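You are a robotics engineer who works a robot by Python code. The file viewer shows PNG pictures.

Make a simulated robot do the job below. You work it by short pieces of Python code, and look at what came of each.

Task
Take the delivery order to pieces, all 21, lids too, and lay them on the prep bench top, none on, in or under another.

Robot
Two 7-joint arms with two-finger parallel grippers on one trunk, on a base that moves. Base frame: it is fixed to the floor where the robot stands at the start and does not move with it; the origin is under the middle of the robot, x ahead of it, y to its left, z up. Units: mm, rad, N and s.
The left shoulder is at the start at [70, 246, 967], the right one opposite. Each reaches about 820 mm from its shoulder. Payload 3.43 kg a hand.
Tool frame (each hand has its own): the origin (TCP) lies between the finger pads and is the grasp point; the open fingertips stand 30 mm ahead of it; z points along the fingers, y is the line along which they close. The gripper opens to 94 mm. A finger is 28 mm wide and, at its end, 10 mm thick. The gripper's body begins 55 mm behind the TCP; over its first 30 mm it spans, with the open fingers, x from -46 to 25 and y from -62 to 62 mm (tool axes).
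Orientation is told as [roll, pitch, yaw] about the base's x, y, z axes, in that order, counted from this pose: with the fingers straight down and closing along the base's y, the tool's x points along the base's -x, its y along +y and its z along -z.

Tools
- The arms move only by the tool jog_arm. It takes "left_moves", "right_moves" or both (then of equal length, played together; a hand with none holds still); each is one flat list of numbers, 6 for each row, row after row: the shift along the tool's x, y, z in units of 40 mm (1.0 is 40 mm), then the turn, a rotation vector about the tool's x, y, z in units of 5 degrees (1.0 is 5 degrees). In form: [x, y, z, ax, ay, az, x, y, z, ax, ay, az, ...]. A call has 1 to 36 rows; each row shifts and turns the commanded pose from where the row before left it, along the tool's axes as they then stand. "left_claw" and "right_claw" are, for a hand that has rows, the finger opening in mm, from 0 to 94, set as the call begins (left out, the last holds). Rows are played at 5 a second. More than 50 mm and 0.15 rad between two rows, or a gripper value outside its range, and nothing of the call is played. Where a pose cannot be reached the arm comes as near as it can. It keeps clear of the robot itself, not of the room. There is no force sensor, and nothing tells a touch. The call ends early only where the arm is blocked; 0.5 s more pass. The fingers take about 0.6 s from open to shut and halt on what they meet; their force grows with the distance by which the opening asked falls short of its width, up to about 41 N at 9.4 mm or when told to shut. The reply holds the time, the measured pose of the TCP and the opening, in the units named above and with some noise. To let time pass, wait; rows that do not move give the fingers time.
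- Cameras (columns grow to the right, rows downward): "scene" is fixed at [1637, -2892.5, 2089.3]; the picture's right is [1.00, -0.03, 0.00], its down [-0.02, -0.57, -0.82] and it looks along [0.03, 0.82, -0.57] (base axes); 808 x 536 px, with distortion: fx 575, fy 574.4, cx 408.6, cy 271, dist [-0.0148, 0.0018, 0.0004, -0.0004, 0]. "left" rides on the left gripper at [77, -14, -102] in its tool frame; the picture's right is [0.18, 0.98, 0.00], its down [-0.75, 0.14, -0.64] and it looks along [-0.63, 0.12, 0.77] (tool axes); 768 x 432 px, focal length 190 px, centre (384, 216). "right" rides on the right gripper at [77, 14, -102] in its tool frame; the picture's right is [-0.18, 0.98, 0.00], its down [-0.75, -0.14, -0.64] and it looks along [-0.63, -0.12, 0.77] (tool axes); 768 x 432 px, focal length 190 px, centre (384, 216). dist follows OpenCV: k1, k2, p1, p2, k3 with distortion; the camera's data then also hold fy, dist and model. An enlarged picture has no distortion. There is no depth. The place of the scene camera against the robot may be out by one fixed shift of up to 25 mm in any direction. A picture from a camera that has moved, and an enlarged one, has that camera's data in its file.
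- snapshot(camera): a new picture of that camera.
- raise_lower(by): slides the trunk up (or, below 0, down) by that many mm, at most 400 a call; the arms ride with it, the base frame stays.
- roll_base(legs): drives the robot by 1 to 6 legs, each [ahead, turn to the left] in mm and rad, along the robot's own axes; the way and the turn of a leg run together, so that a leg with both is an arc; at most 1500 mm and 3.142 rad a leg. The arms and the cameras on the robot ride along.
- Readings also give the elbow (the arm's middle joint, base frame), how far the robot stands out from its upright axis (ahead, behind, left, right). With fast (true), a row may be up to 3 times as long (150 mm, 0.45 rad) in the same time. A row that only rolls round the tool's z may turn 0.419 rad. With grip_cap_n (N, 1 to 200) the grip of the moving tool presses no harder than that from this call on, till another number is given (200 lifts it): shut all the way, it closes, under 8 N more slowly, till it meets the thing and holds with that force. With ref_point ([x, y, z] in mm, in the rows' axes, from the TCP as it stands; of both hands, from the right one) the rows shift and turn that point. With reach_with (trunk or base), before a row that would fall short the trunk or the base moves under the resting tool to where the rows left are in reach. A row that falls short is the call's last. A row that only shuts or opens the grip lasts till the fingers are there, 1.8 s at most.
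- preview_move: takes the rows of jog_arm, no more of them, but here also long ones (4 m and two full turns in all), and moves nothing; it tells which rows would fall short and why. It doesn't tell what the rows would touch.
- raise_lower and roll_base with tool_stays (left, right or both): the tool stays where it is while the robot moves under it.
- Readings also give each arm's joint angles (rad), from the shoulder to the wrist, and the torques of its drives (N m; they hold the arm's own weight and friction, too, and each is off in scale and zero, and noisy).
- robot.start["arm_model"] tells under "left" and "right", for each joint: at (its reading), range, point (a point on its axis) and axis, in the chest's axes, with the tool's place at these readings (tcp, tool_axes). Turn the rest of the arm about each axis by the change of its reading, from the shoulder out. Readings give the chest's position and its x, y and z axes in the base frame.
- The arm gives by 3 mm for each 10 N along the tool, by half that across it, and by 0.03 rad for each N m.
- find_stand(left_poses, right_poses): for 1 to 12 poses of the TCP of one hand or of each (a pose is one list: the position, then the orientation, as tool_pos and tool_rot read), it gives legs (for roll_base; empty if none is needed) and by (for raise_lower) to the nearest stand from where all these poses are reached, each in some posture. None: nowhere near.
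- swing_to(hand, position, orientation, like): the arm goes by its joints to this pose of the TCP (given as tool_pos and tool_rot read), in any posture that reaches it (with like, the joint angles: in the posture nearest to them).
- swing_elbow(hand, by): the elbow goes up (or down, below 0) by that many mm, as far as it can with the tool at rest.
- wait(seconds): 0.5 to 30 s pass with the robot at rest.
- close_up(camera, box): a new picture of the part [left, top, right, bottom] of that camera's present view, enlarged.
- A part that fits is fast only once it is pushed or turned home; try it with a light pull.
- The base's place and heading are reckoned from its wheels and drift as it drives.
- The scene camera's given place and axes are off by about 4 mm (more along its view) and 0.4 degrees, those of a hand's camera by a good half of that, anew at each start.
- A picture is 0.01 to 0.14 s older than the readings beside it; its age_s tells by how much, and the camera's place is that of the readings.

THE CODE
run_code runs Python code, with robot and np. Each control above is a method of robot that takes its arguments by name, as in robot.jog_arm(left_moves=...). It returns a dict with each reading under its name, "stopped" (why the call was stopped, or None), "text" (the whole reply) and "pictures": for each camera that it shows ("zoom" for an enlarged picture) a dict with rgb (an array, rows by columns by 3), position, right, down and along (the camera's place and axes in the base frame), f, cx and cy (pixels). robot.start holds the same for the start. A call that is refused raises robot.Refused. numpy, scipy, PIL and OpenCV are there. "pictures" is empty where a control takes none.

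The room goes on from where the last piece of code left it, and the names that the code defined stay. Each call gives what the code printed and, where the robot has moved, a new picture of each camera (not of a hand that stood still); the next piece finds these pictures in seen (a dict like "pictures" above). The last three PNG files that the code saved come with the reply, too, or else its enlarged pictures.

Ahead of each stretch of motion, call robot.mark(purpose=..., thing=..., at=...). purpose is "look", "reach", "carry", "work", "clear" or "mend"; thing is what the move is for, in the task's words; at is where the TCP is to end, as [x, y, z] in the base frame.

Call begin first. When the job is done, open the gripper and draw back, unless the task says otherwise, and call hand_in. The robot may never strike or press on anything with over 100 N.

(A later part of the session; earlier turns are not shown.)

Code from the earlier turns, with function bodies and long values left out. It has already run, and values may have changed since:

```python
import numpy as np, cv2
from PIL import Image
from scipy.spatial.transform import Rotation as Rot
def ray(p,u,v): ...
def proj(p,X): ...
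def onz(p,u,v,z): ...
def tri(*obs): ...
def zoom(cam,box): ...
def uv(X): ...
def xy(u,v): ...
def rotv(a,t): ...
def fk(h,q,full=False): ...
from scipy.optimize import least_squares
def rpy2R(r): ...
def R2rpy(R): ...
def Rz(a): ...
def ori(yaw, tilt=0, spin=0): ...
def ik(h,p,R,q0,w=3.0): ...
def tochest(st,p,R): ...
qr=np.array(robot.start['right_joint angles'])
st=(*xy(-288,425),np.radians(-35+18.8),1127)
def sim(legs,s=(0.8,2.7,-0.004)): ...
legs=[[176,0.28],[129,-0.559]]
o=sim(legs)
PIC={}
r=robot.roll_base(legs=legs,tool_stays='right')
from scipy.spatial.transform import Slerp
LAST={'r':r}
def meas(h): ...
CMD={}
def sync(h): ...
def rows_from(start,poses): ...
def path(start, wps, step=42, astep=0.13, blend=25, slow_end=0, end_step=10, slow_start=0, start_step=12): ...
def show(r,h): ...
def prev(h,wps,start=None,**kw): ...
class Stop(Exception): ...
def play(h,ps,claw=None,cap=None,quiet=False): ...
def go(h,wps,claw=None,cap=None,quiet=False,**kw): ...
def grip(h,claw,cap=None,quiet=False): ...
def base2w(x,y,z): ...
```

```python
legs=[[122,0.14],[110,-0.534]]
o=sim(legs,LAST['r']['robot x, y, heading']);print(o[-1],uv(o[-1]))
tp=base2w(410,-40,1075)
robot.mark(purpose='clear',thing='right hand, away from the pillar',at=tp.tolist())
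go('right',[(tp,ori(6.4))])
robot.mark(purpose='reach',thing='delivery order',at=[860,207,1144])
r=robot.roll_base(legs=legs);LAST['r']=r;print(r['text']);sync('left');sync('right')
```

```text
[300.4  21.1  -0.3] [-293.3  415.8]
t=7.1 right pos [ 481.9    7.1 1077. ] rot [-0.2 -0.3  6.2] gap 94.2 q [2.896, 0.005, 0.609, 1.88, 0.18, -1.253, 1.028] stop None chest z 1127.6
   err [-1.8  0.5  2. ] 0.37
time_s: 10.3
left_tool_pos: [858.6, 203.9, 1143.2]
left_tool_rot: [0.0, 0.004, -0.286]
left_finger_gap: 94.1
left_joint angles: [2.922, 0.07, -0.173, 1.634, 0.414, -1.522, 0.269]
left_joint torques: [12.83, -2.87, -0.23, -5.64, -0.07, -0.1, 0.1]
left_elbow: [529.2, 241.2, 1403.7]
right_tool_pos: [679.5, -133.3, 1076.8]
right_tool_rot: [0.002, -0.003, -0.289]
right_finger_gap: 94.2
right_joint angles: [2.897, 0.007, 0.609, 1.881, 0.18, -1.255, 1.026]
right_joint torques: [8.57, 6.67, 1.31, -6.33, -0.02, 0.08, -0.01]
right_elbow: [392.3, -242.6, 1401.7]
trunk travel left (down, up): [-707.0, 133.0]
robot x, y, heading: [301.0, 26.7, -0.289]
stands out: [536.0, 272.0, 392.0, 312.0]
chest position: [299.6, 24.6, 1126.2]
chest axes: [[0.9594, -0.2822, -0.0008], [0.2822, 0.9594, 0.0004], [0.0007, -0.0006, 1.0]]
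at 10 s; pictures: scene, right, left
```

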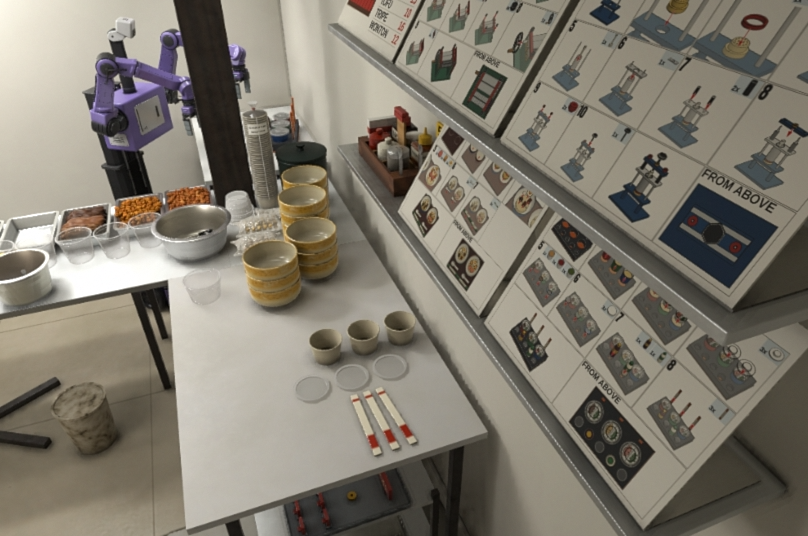

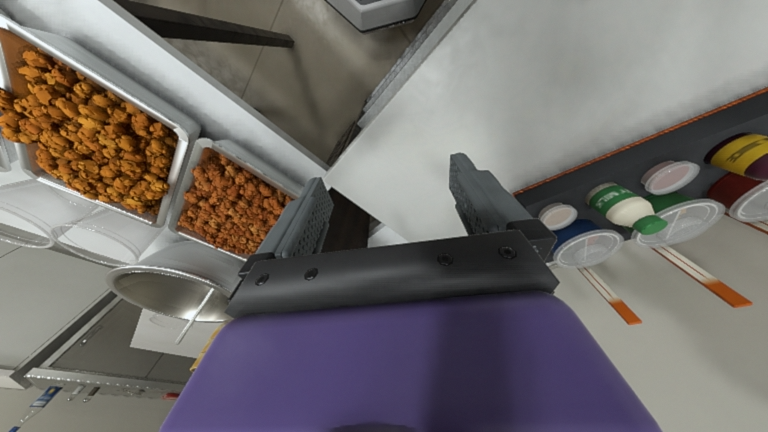

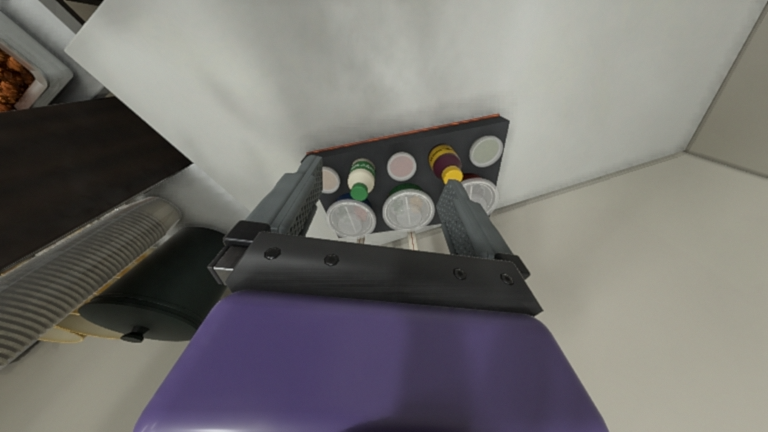

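```python
PIC['l2']=seen['left'];PIC['r2']=seen['right']
La=zoom('left',[300,140,442,245]);Lb=zoom('left',[390,110,532,235]);Ra=zoom('right',[510,170,690,290])
```

```text
at 10 s; pictures: 031_zoom.png, 032_zoom.png, 033_zoom.png
```

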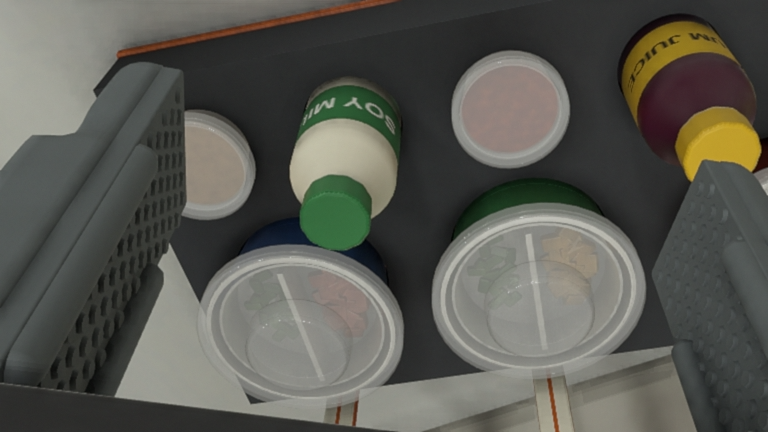

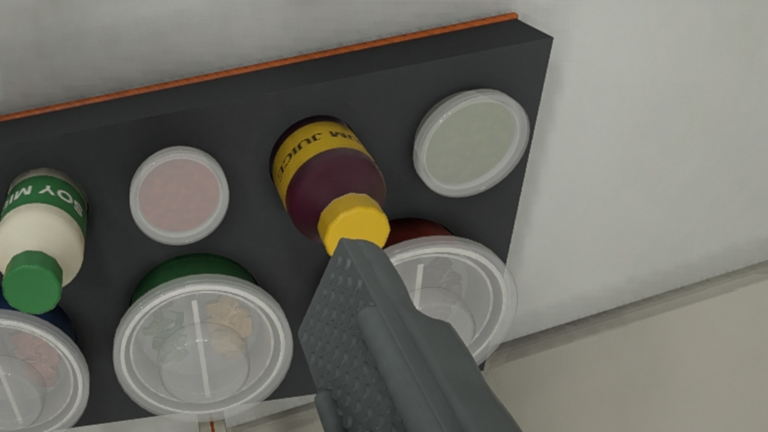

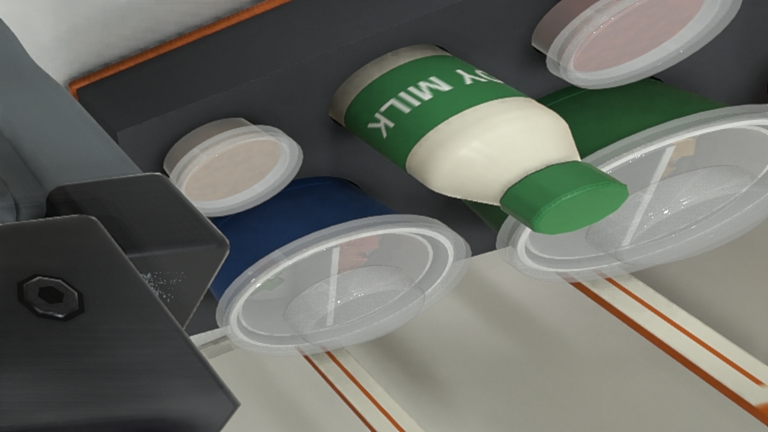

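```python
Rb=zoom('right',[620,120,768,260]);Rc=zoom('right',[570,230,768,340]);Rd=zoom('right',[520,190,648,280])
```

```text
at 10 s; pictures: 034_zoom.png, 035_zoom.png, 036_zoom.png
```

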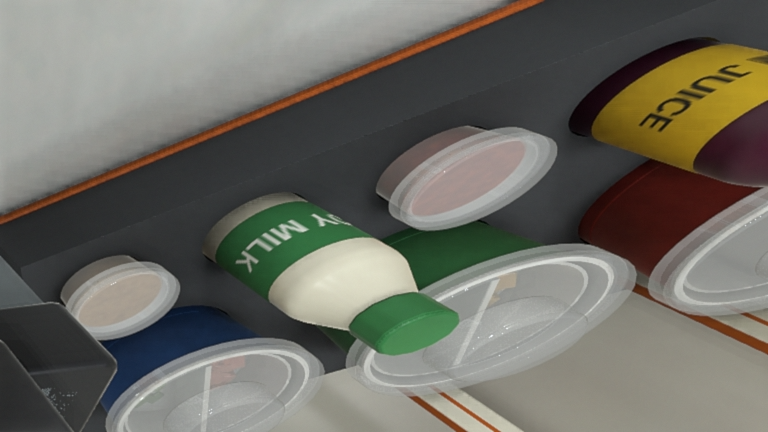

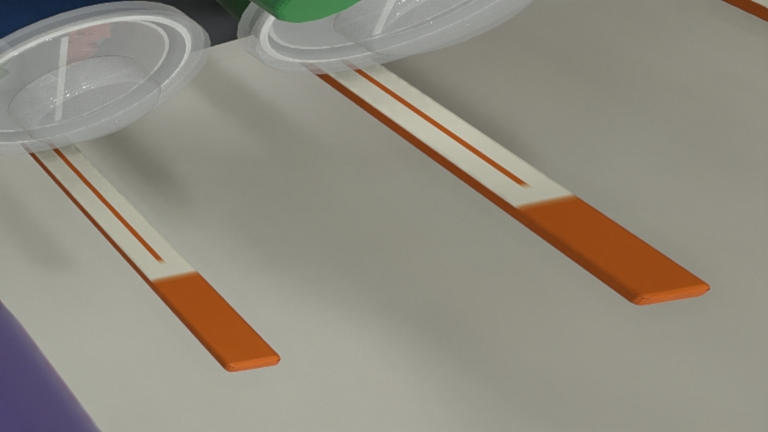

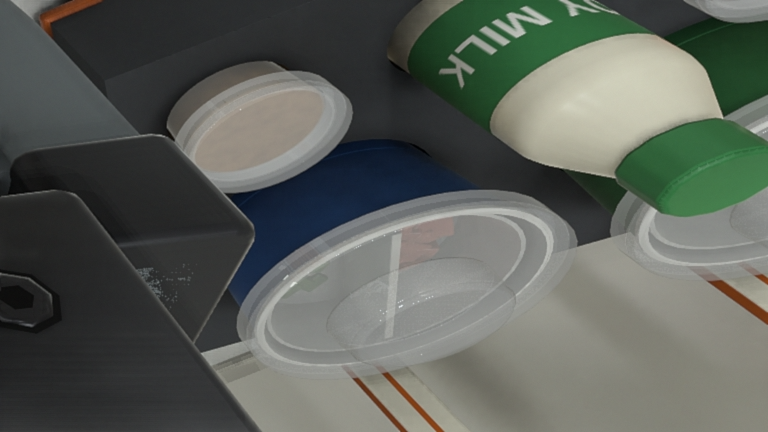

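```python
def circ(c,r,n=180):
    t=np.linspace(0,2*np.pi,n);return np.c_[c[0]+r*np.cos(t),c[1]+r*np.sin(t),np.full(n,c[2])]
def fitc(obs,z0=950,fixz=None,fixr=None):
    pts=np.array([onz(p,u,v,fixz or z0) for p,L in obs for u,v in L]);c=pts.mean(0);r0=np.linalg.norm(pts-c,axis=1).mean()
    def f(x):
        z=fixz or x[2];r=fixr or x[3]
        return np.array([np.linalg.norm(onz(p,u,v,z)[:2]-x[:2])-r for p,L in obs for u,v in L]+[1e-3*(x[2]-z),1e-3*(x[3]-r)])
    s=least_squares(f,[*c,r0]);return s.x,round(float(np.sqrt((s.fun**2).mean())),2)
def overlay(p,curves,name,scale=1):
    im=np.ascontiguousarray(p['rgb']).copy()
    if scale!=1: im=cv2.resize(im,None,fx=scale,fy=scale,interpolation=cv2.INTER_CUBIC)
    for c in curves:
        c=np.array(c,float)
        if ((c-p['position'])@p['along']).min()<5: continue
        q=(proj(p,c)+0.5)*scale-0.5
        if len(q)==1: cv2.circle(im,tuple(np.round(q[0]).astype(int).tolist()),2,(255,0,255),-1)
        else: cv2.polylines(im,[np.round(q*8).astype(np.int32)],False,(255,0,255),1,cv2.LINE_AA,3)
    Image.fromarray(im).save(name)
F={}
F['gcap']=fitc([(La,[(300,222),(371,220),(337,250),(334,193)]),(Ra,[(531,221),(628,190),(560,233),(585,181),(600,222)])],1000)
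F['cup2']=fitc([(La,[(452,112),(570,106),(512,51),(509,168)]),(Rb,[(388,208),(557,147),(510,127),(430,230),(500,205),(430,160)])],915)
F['cup3']=fitc([(La,[(195,110),(256,170),(205,219),(238,129)]),(Rd,[(352,112),(300,71),(225,193),(310,163),(220,91)])],915)
F['lidG']=fitc([(La,[(432,300),(646,285),(545,203),(470,227),(620,225)]),(Rb,[(347,362),(636,270),(570,243),(400,395),(560,350)])],950)
F['lidB']=fitc([(La,[(198,318),(404,325),(290,245),(225,264),(375,272)]),(Rd,[(237,325),(577,240),(480,190),(320,377),(330,228)])],950)
for k,v in F.items():print(k,v)
print('carrier base R corner',tri((La,118,54),(Ra,70,88)))
print('carrier top R corner',tri((La,96,92),(Ra,119,139)))
print('bench corner',tri((PIC['l2'],66,50),(PIC['r2'],327,180)))
cs=[circ(v[0][:3],v[0][3]) for v in F.values()]
overlay(La,cs,'a.png');overlay(Ra,cs,'b.png');overlay(Rb,cs,'c.png')
```

```text
gcap (array([945.9, 155.3, 986.2,  14.7]), 1.59)
cup2 (array([938.9, 229.2, 919.2,  29.4]), 1.94)
cup3 (array([950.4,  78. , 919.7,  30.9]), 1.32)
lidG (array([1025.3,  236.9,  948.3,   55.3]), 2.5)
lidB (array([1038.9,  116.4,  943.3,   55.6]), 2.32)
carrier base R corner (array([916.2,  36.2, 859.7]), [0.9, 0.9])
carrier top R corner (array([918.4,  38.5, 903.1]), [0.2, 0.2])
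bench corner (array([ 721.5, -276.9,  856. ]), [1.6, 1.6])
at 10 s; pictures: a.png, b.png, c.png
```

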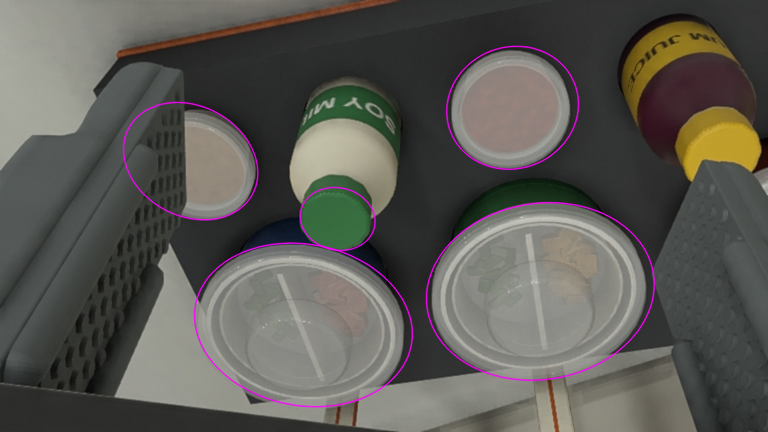

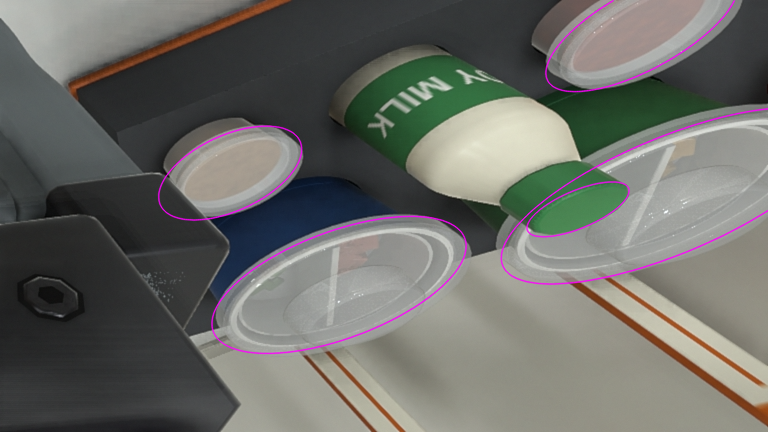

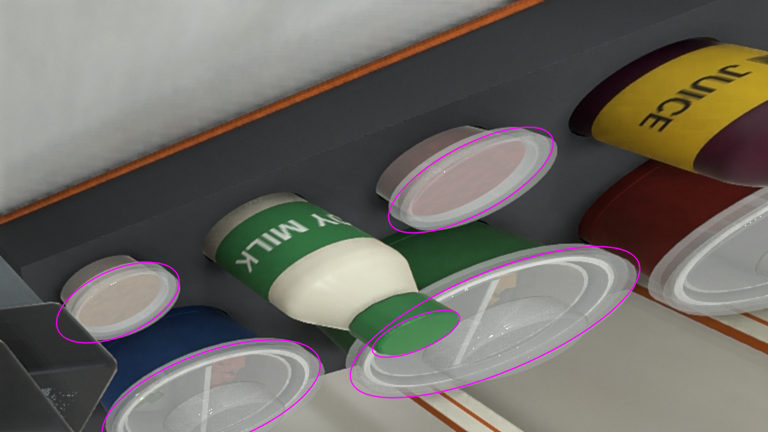

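```python
def silres(p,u,v,c,z0,z1,r0,r1=None):
    r1=r0 if r1 is None else r1
    o,d=ray(p,u,v);zs=np.linspace(z0,z1,40);X=o+np.outer((zs-o[2])/d[2],d)
    e=np.linalg.norm(X[:,:2]-c,axis=1)-np.linspace(r0,r1,40);i=e.argmin()
    n=X[i,:2]-c;n/=np.linalg.norm(n);t=np.array([-n[1],n[0],0]);m=np.cross(d,t);m/=np.linalg.norm(m)
    return e[i]*abs(m[:2]@n)
def fitcyl(obs,x0,fix={}):
    free=[i for i in range(5) if i not in fix]
    def full(y):
        x=np.array(x0,float);x[free]=y
        for k,v in fix.items():x[k]=v
        return x
    def f(y):
        x=full(y);return [silres(p,u,v,x[:2],x[2]-x[4],x[2],x[3]) for p,L in obs for u,v in L]
    s=least_squares(f,np.array(x0,float)[free],diff_step=1e-4);return full(s.x),round(float(np.sqrt((s.fun**2).mean())),2)
F={}
F['gcap']=fitcyl([(La,[(300,215),(371,212),(337,250),(334,175)]),(Ra,[(501,203),(628,190),(560,233),(575,160),(600,222),(530,174)])],[946,155,987,14,14])
F['cup2']=fitcyl([(La,[(452,112),(570,106),(512,51),(509,168)]),(Rb,[(388,208),(557,147),(510,127),(430,230),(500,205),(430,160)])],[939,229,922,27,6])
F['cup3']=fitcyl([(La,[(195,110),(256,170),(205,219),(238,129)]),(Rd,[(352,112),(300,71),(225,193),(310,163),(220,91)])],[950,78,922,27,6],{3:F['cup2'][0][3]})
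F['cup1']=fitcyl([(Lb,[(414,150),(529,130),(487,89),(460,198),(436,106),(505,180)])],[925,375,922,27,6],{k:F['cup2'][0][k] for k in(2,3,4)})
F['lidG']=fitcyl([(La,[(432,300),(646,285),(545,203),(470,227),(620,225),(540,379)]),(Rb,[(347,362),(636,270),(570,243),(400,395),(560,350),(450,276)])],[1025,237,950,52,6])
F['lidB']=fitcyl([(La,[(198,318),(404,325),(290,245),(225,264),(375,272),(310,406)]),(Rd,[(237,325),(577,240),(480,190),(320,377),(330,228)])],[1039,116,950,52,6])
F['ycap']=fitcyl([(La,[(676,145),(760,152),(720,106),(690,116)]),(Lb,[(318,228),(390,232),(355,193)])],[930,305,987,14,14],{3:F['gcap'][0][3],4:F['gcap'][0][4]})
F['gbody']=fitcyl([(La,[(291,165),(398,165),(300,120),(402,120)]),(Ra,[(340,120),(405,168),(450,57),(520,92),(370,143)])],[946,155,960,23,60],{2:960,4:60})
F['ybody']=fitcyl([(La,[(622,80),(640,125),(725,45),(745,75)]),(Rb,[(600,140),(690,171),(720,42),(760,47)])],[930,305,960,23,60],{2:960,4:60})
for k,v in F.items():print(k,v)
cs=[circ(v[0][:3],v[0][3]) for v in F.values()]+[circ(v[0][:3]-[0,0,v[0][4]],v[0][3]) for v in F.values()]
overlay(La,cs,'a.png');overlay(Rb,cs,'c.png')
l2=PIC['l2']
print([onz(l2,u,v,854) for u,v in[(66,50),(100,5),(193,163),(686,152),(762,0),(500,211),(310,232)]])
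print('carrier',onz(Lb,553,38,903),onz(La,96,92,903),onz(La,250,403,903),onz(Lb,515,15,857))
```

```text
gcap (array([945.3, 155. , 987.5,  13.6,  13.4]), 0.61)
cup2 (array([938.5, 229. , 923.1,  26.5,   7.3]), 0.68)
cup3 (array([952.6,  80.6, 922.1,  26.5,   9.2]), 0.56)
cup1 (array([925.9, 376.1, 923.1,  26.5,   7.3]), 0.84)
lidG (array([1025.1,  237. ,  951.1,   51.7,    9.3]), 0.59)
lidB (array([1036.8,  116.6,  949.2,   51.6,    9. ]), 0.59)
ycap (array([929.8, 300.9, 991.8,  13.6,  13.4]), 0.24)
gbody (array([943.6, 155.2, 960. ,  22.5,  60. ]), 0.56)
ybody (array([929.1, 301.1, 960. ,  22.4,  60. ]), 0.79)
[array([ 722.3, -281.3,  854. ]), array([ 685. , -178.3,  854. ]), array([ 915.5, -221.9,  854. ]), array([996.4, 825.5, 854. ]), array([773.3, 736.1, 854. ]), array([1120.5,  483.6,  854. ]), array([1145.9,  -40.8,  854. ])]
carrier [883.  411.5 903. ] [918.2  38.6 903. ] [1128.8   57.   903. ] [882.9 414.3 857. ]
at 10 s; pictures: a.png, c.png
```

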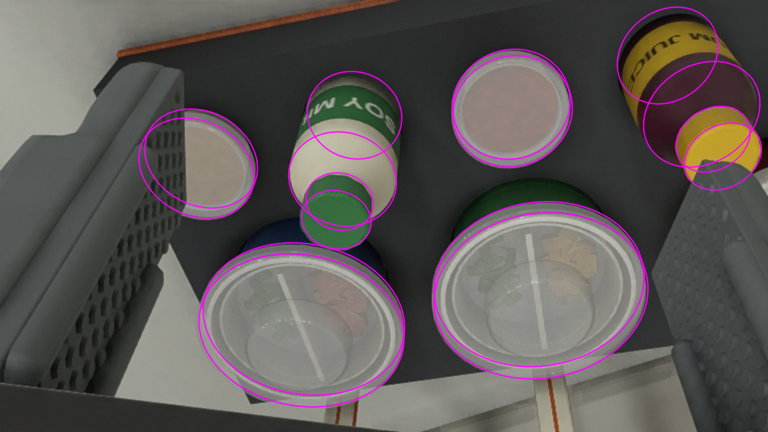

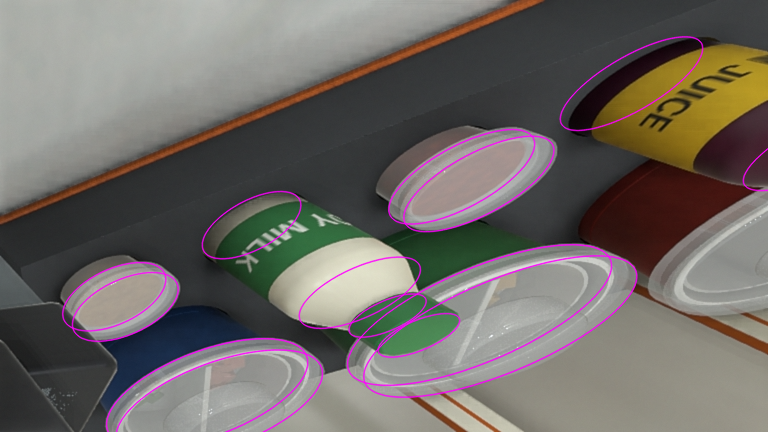

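```python
C0=np.array([722,-279.]);ang0=np.radians(19.3);U=np.array([np.cos(ang0),np.sin(ang0)]);V=np.array([-U[1],U[0]])
CY=5.4
tp=np.array([930.5,301.5,1040])
robot.mark(purpose='reach',thing='plum juice bottle',at=[930.5,301.5,960])
go('left',[(tp+[0,0,25],ori(CY)),(tp,ori(CY))],claw=66)
PIC['l3']=robot.snapshot(camera='left')['pictures']['left']
L3a=zoom('left',[270,90,500,250]);L3b=zoom('left',[80,80,330,260]);L3c=zoom('left',[420,80,670,260])
```

```text
t=12.1 left pos [ 930.   301.7 1039.9] rot [ 0.1 -0.2  5.4] gap 66.0 q [2.597, 0.213, -0.351, 1.452, 0.374, -1.304, 0.333] stop None chest z 1127.7
   err [-0.5  0.2 -0.1] 0.26
at 12 s; pictures: scene, left, 039_zoom.png, 040_zoom.png, 041_zoom.png
```

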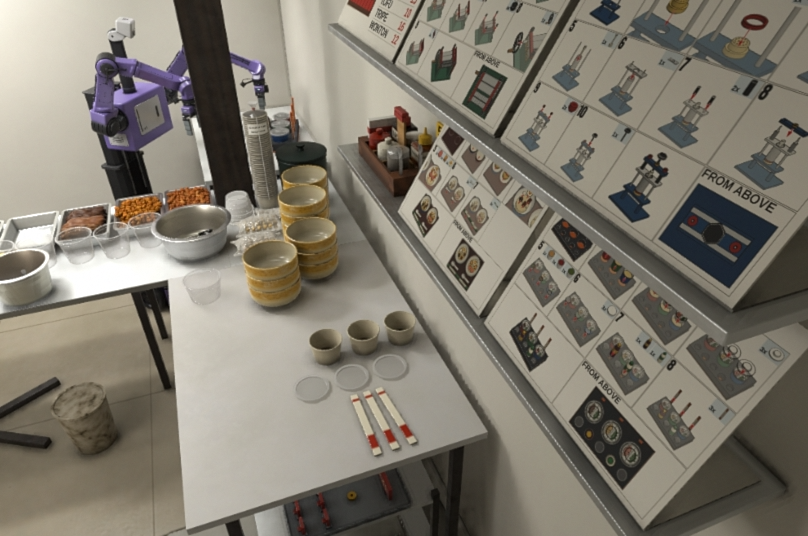

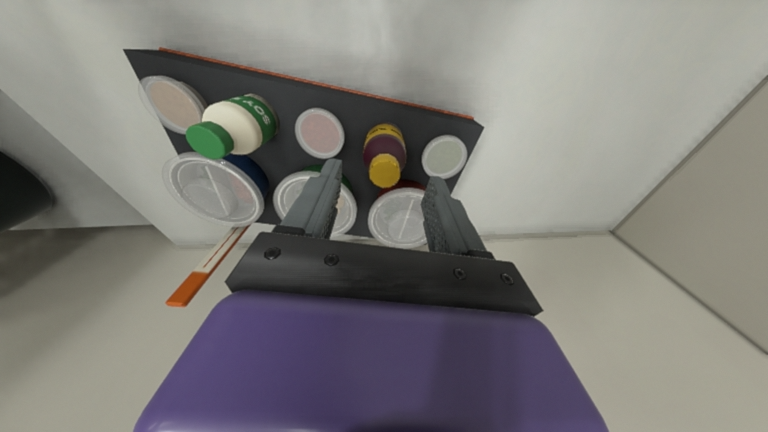

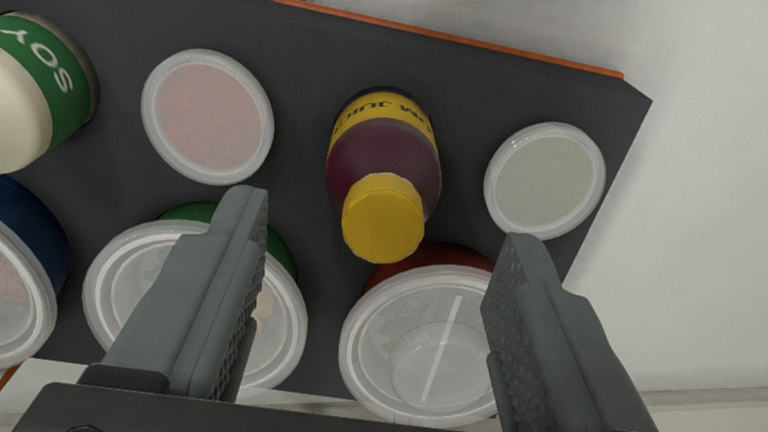

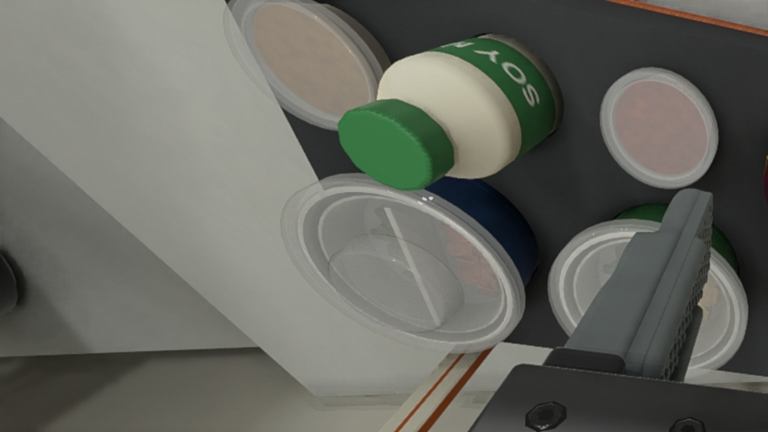

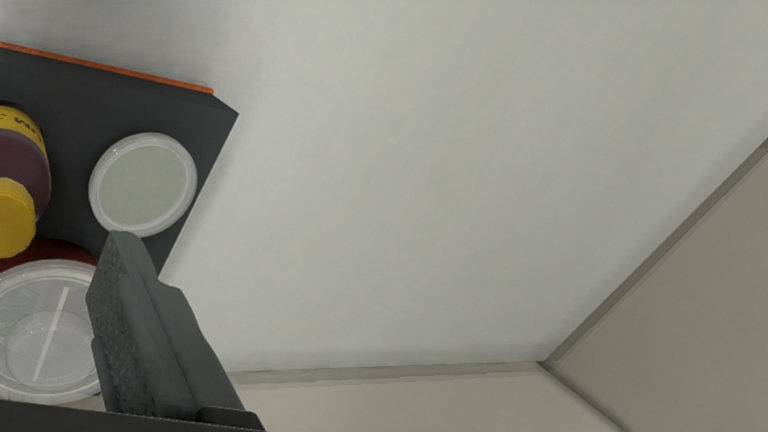

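```python
def fingers(h,gap=None,pose=None):
    p,R=pose or meas(h);g=(gap if gap is not None else LAST['r'][h+'_finger_gap'])/2;out=[]
    for s in(-1,1):
        out.append(p+np.array([[14,s*g,-25],[14,s*g,30],[-14,s*g,30],[-14,s*g,-25]])@R.T)
    return out
cs=[circ(v[0][:3],v[0][3]) for v in F.values()]+[circ(v[0][:3]-[0,0,v[0][4]],v[0][3]) for v in F.values()]
overlay(L3a,cs+fingers('left'),'a.png',1.5);overlay(L3b,cs,'b.png')
print('carrier NL top',tri((L3a,652,101),(Lb,553,38)),'base',tri((L3a,623,74),(Lb,516,15)))
print('carrier NR top',tri((PIC['l3'],123.5,50),(La,96,92),(Ra,119,139)))
print('bench far-left',tri((L3c,537,361),(PIC['l2'],686,152)))
z=zoom('left',[140,220,270,320]);Re=zoom('right',[600,60,768,230])
```

```text
carrier NL top (array([885.2, 415. , 895.6]), [0.6, 0.6]) base (array([882.7, 413.9, 857.9]), [0.5, 0.5])
carrier NR top (array([919. ,  38.8, 901.9]), [1.0, 0.8, 0.7])
bench far-left (array([1012.4,  873.7,  822.1]), [1.4, 1.4])
at 12 s; pictures: a.png, b.png
```

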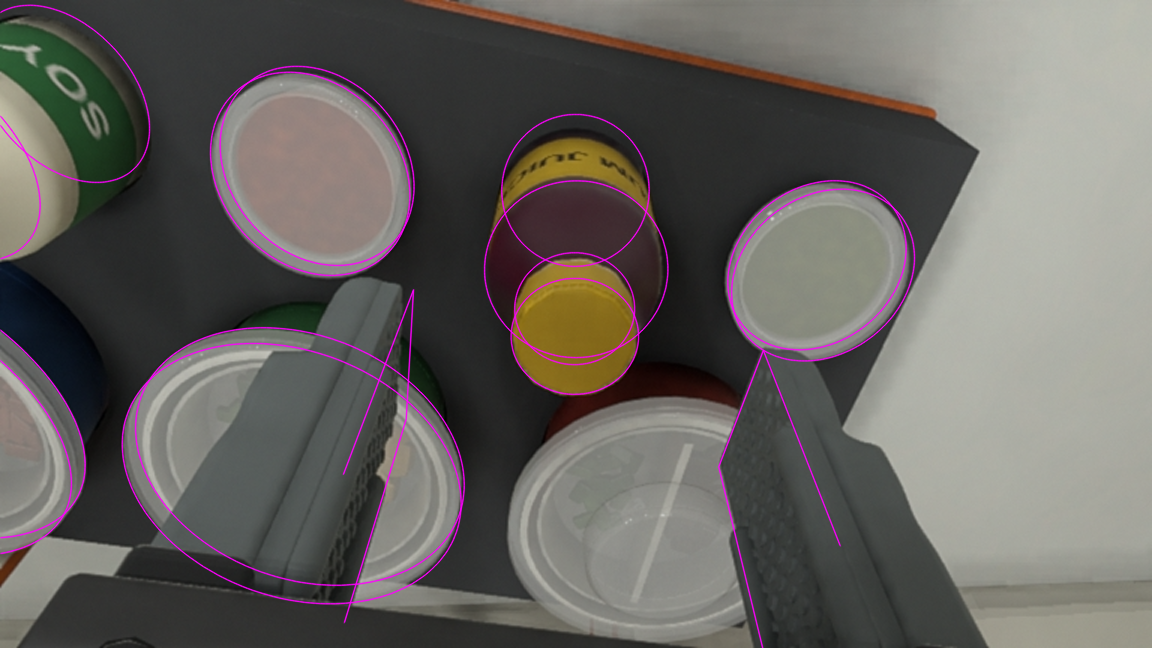

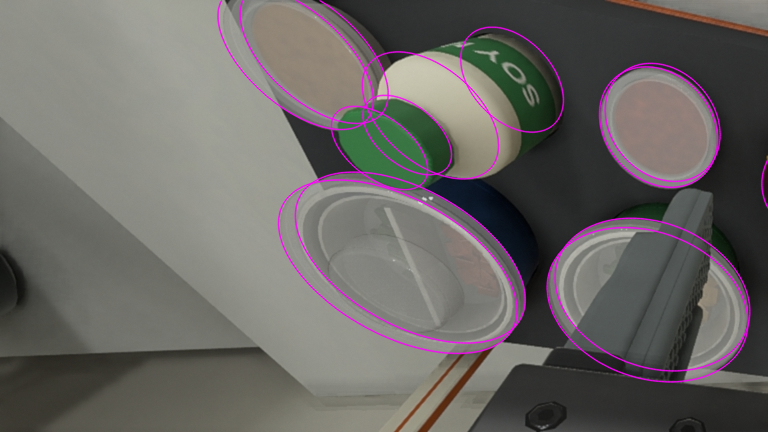

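```python
gp=np.array([931,302.3,960])
robot.mark(purpose='reach',thing='plum juice bottle',at=gp.tolist())
go('left',[(gp,ori(CY))],step=30)
grip('left',30,cap=20)
Z1=zoom('right',[490,165,554,205])
pl=np.r_[xy(450,815),956]
robot.mark(purpose='carry',thing='plum juice bottle',at=pl.tolist())
go('left',[(gp+[0,0,85],ori(CY))],step=32,start_step=8,slow_start=8,end_step=16)
Z2=zoom('right',[640,100,768,280])
Z3=zoom('left',[270,60,500,250])
```

```text
t=13.3 left pos [930.1 301.4 961.5] rot [ 0.1 -0.2  5.4] gap 66.0 q [2.47, 0.244, -0.33, 1.503, 0.321, -1.086, 0.248] stop None chest z 1127.7
   err [-0.9 -0.9  1.5] 0.26
t=14.7 left pos [929.6 301.3 961.5] rot [ 0.1 -0.2  5.4] gap 45.5 q [2.47, 0.244, -0.33, 1.504, 0.321, -1.084, 0.248] stop None chest z 1127.7
   err [-1.4 -1.   1.5] 0.26
t=16.3 left pos [ 931.3  303.4 1046. ] rot [ 0.  -0.1  5.4] gap 45.5 q [2.604, 0.218, -0.351, 1.44, 0.372, -1.325, 0.34] stop None chest z 1127.7
   err [0.3 1.1 1. ] 0.06
at 16 s; pictures: scene, left, 047_zoom.png, 049_zoom.png, 050_zoom.png
```

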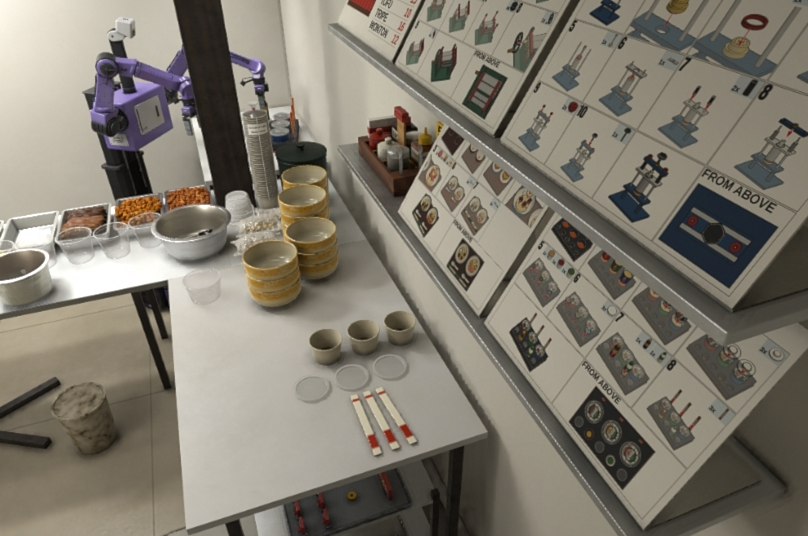

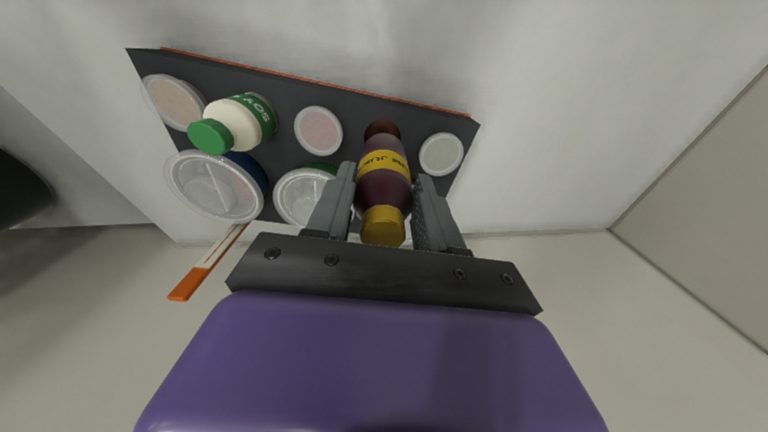

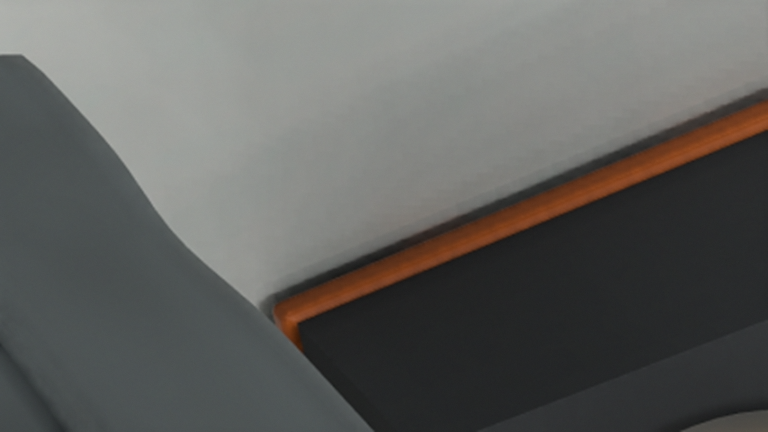

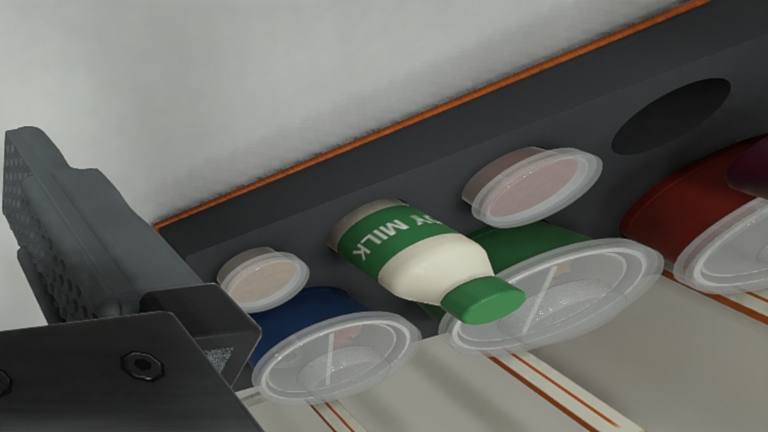

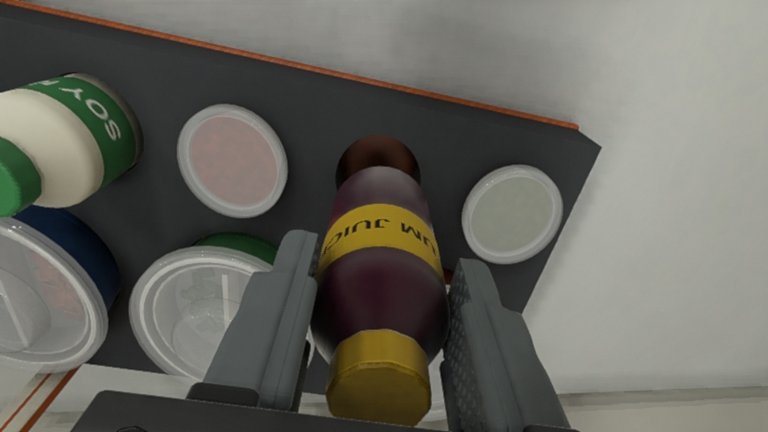

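```python
p,R=meas('left')
def z_for_radius(pic,u,v,c,r,lo=800,hi=1100):
    o,d=ray(pic,u,v);zs=np.linspace(lo,hi,3001);X=o+np.outer((zs-o[2])/d[2],d);e=np.linalg.norm(X[:,:2]-c[:2],axis=1)-r
    i=np.where(np.diff(np.sign(e)))[0];return zs[i]
print(p,'bottle foot',z_for_radius(Z3,378,167,p,22.6))
# orange plate: vertical plane of the carrier's front face
def onplane(pic,u,v,p0,n):
    o,d=ray(pic,u,v);return o+d*((np.array(p0)-o)@n)/(d@n)
n=np.array([np.cos(np.radians(CY)),np.sin(np.radians(CY)),0])
for off in (0,-2,-3):
    print(off,[round(onplane(Z1,u,v,np.array([918.6,38.6,900])+off*n,n)[2],1) for u,v in[(600,157),(600,168),(600,198),(600,386)]])
# bench's right edge, seen from two places of the left camera
def plane(pic,a,b):
    o,d1=ray(pic,*a);_,d2=ray(pic,*b);m=np.cross(d1,d2);return o,m/np.linalg.norm(m)
o,m=plane(L3b,(0,117),(310,393))
print('right edge',[onplane(PIC['l2'],u,v,o,m) for u,v in[(66,50),(193,163)]])
Z4=zoom('right',[290,130,418,202])
print(prev('left',[(np.r_[pl[:2],1045],ori(25)),(pl,ori(25))]))
```

```text
[ 931.3  303.4 1046. ] bottle foot [805.6 957.1]
0 [np.float64(850.7), np.float64(853.2), np.float64(860.1), np.float64(900.3)]
-2 [np.float64(852.7), np.float64(855.3), np.float64(862.1), np.float64(902.0)]
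-3 [np.float64(853.7), np.float64(856.3), np.float64(863.1), np.float64(902.9)]
right edge [array([ 721.3, -289.6,  847.4]), array([ 921. , -239.7,  837.9])]
('every row is in reach', 12)
at 16 s; pictures: scene, 052_zoom.png
```

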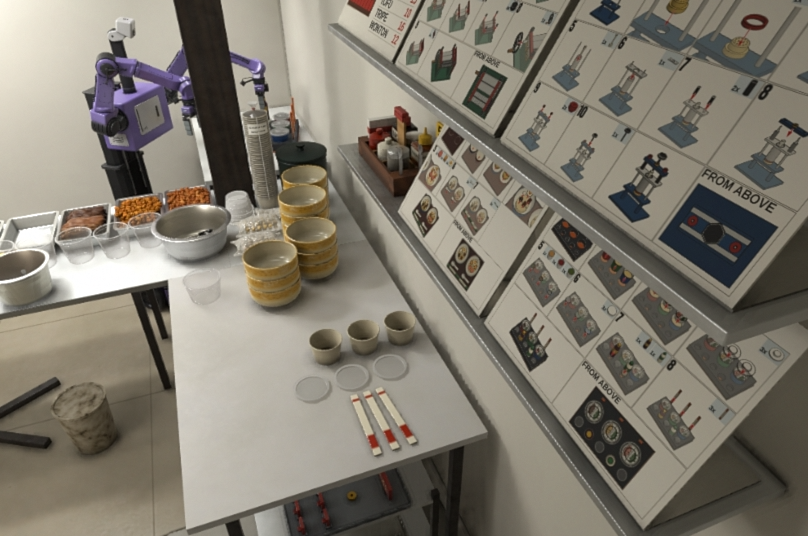

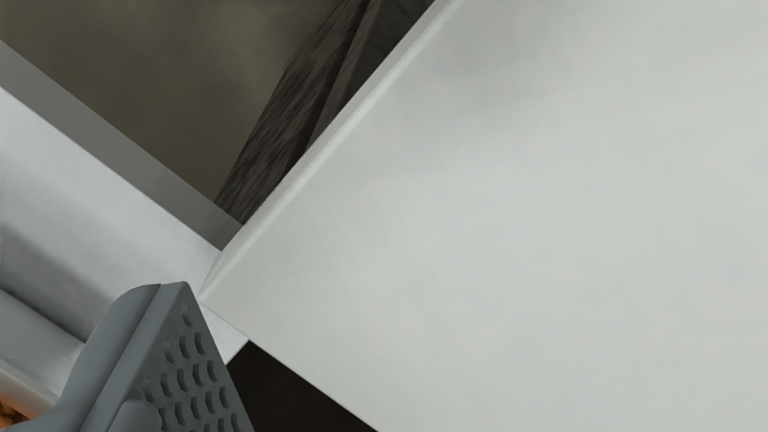

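```python
Z5=zoom('right',[680,150,768,220])
p,R=meas('left')
overlay(Z5,[circ([p[0],p[1],z],22.6) for z in(936,942,948,954)],'a.png')
overlay(Z3,[circ([p[0],p[1],z],22.6) for z in(942,957,1000,1040)]+[circ([p[0],p[1],1073],13.6)],'b.png')
```

```text
at 16 s; pictures: a.png, b.png
```

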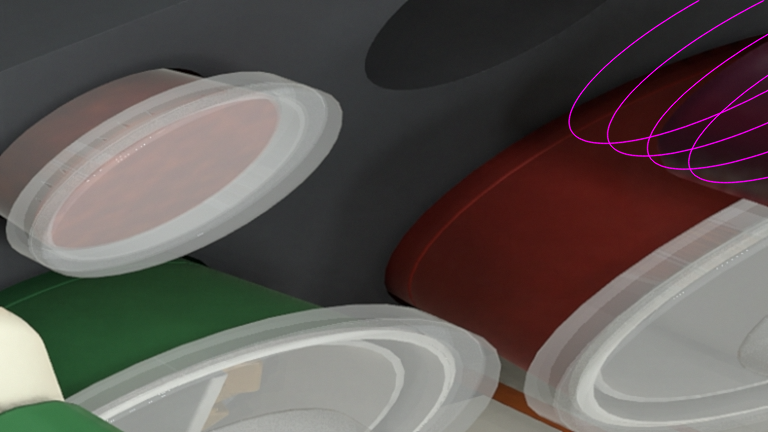

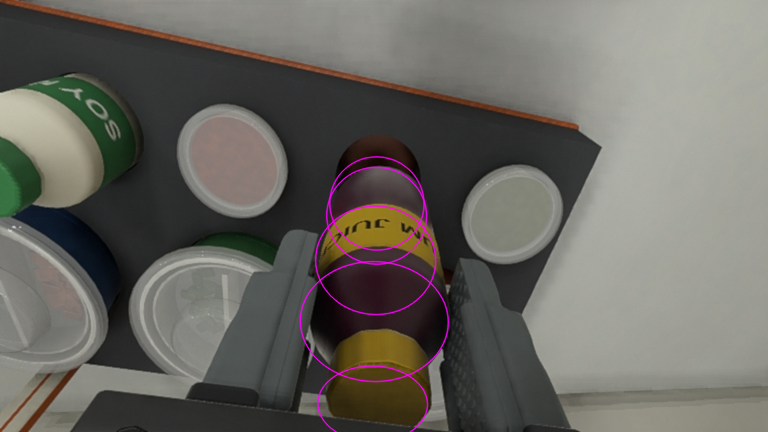

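```python
pl=np.r_[xy(450,815),952.5];YW=25
robot.mark(purpose='carry',thing='plum juice bottle',at=pl.tolist())
go('left',[(np.r_[pl[:2],1045],ori(YW)),(pl,ori(YW))],blend=60,end_step=6,slow_end=8)
print(LAST['r']['left_joint torques'])
Z6=zoom('left',[270,60,500,250])
```

```text
t=19.4 left pos [877.1 640.4 952.9] rot [-0.3 -0.1 25. ] gap 45.5 q [2.382, 0.883, -0.607, 0.841, 0.346, -1.433, 0.136] stop None chest z 1127.7
   err [-0.2  1.5  0.4] 0.31
[11.46, -16.07, -0.09, -5.77, -0.19, 0.07, 0.02]
at 19 s; pictures: scene, left, 057_zoom.png
```

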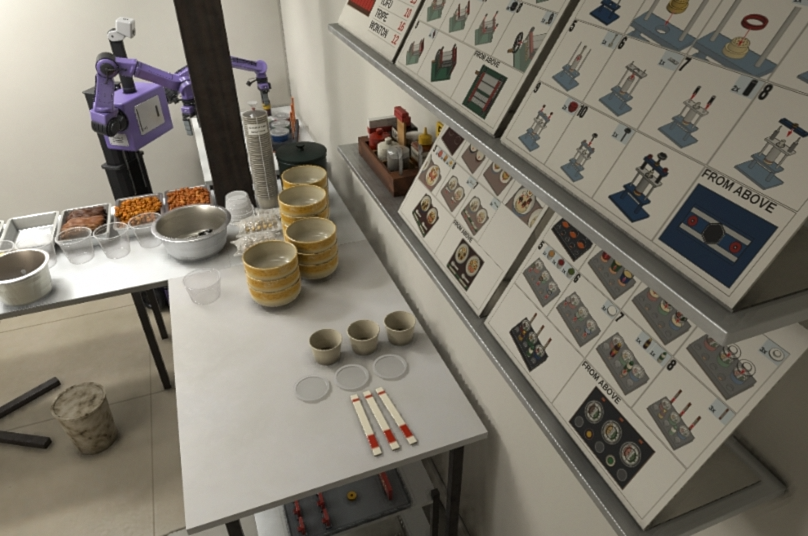

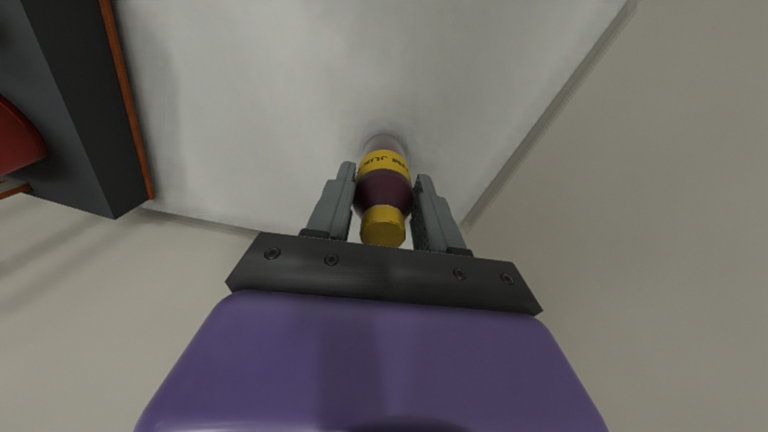

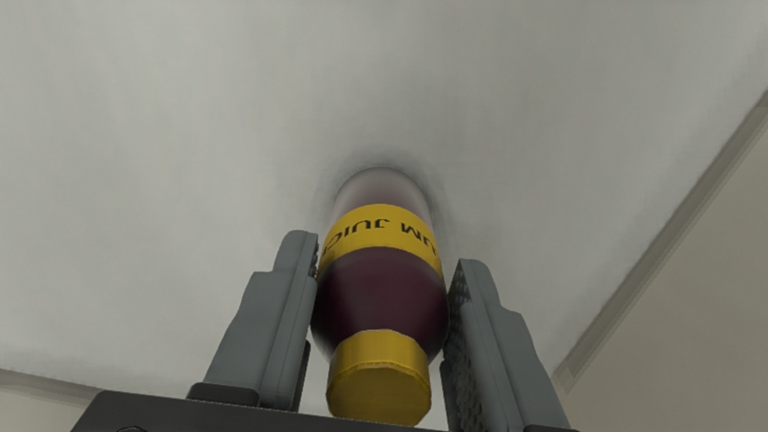

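```python
PIC['l4']=seen['left']
Z7=zoom('left',[320,170,448,250])
robot.mark(purpose='clear',thing='plum juice bottle',at=(pl+[0,0,90]).tolist())
grip('left',66)
print(LAST['r']['left_joint torques'])
Z8=zoom('left',[320,170,448,250])
Z9=zoom('left',[60,140,188,230])
```

```text
t=20.0 left pos [877.3 640.4 952.7] rot [-0.3 -0.1 25. ] gap 66.2 q [2.377, 0.885, -0.604, 0.838, 0.346, -1.433, 0.136] stop None chest z 1127.7
   err [-0.   1.5  0.2] 0.31
[10.34, -14.49, -0.15, -5.83, -0.11, -0.02, 0.08]
at 20 s; pictures: scene, left, 059_zoom.png, 061_zoom.png, 062_zoom.png
```

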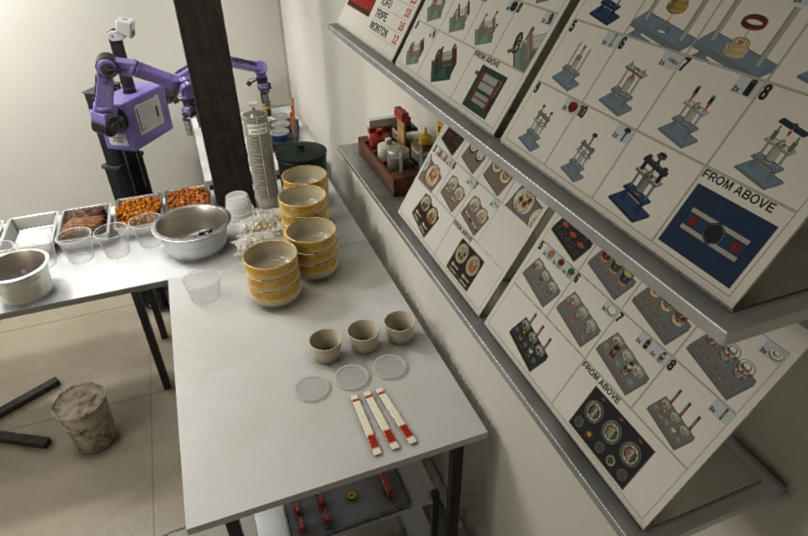

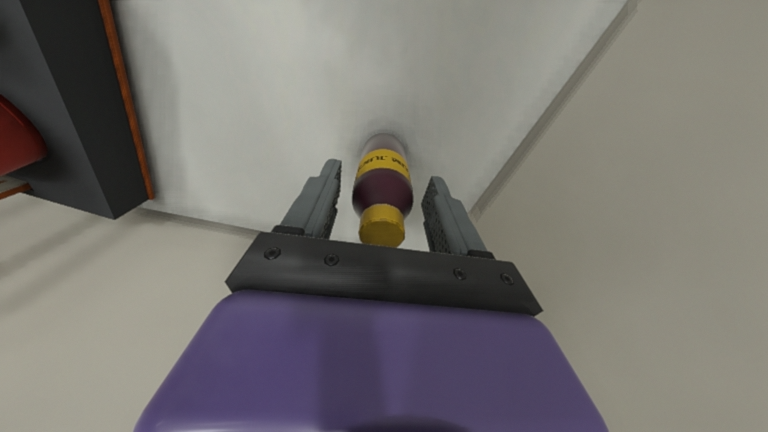

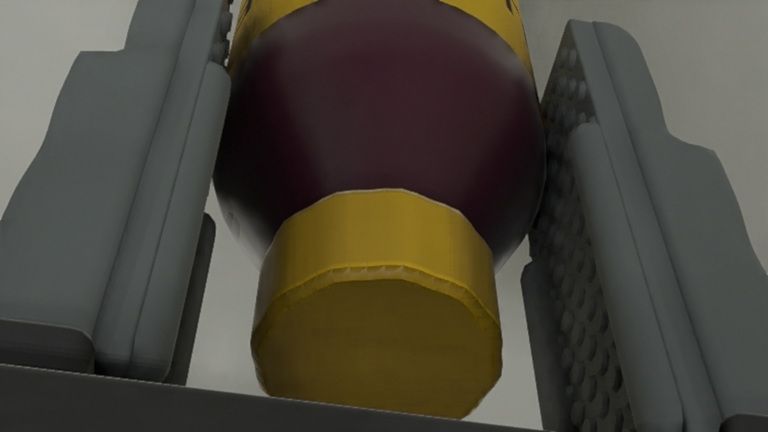

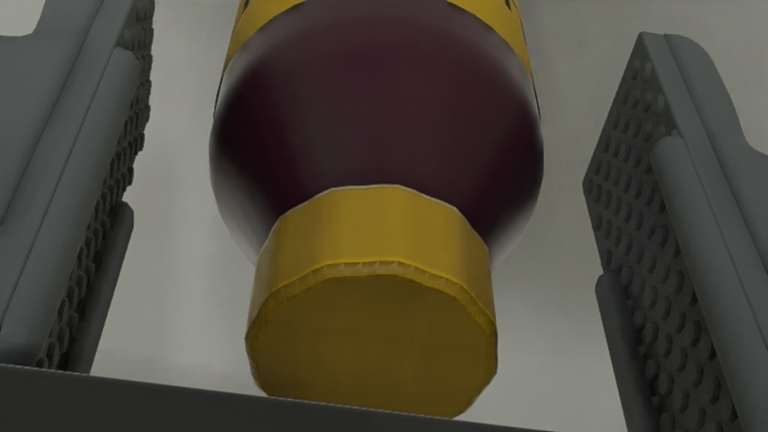

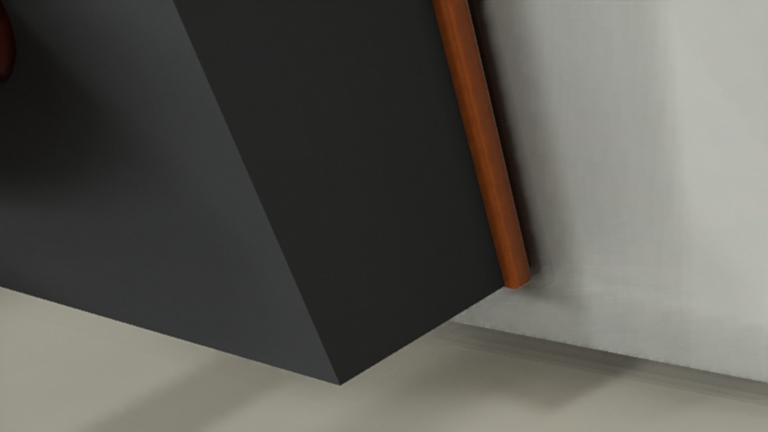

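```python
gp=np.array([945.3,156.3,960])
robot.mark(purpose='reach',thing='soy milk bottle',at=gp.tolist())
go('left',[(np.r_[pl[:2],1050],ori(YW)),(np.array([925,330,1050]),ori(CY)),(np.r_[gp[:2],1035],ori(CY))],blend=30,claw=66)
PIC['l5']=robot.snapshot(camera='left')['pictures']['left']
L5a=zoom('left',[270,90,500,250]);L5b=zoom('left',[480,180,700,380]);L5c=zoom('left',[440,110,660,280])
cs=[circ(v[0][:3],v[0][3]) for v in F.values()]
overlay(L5a,cs+fingers('left'),'a.png');overlay(L5b,[],'b.png');overlay(L5c,cs,'c.png')
```

```text
t=23.7 left pos [ 943.7  155.6 1035.7] rot [-0.1  0.1  5.5] gap 66.2 q [2.487, 0.014, -0.162, 1.354, 0.478, -1.344, 0.581] stop None chest z 1127.7
   err [-1.6 -0.7  0.7] 0.19
at 24 s; pictures: scene, left, a.png, b.png, c.png
```

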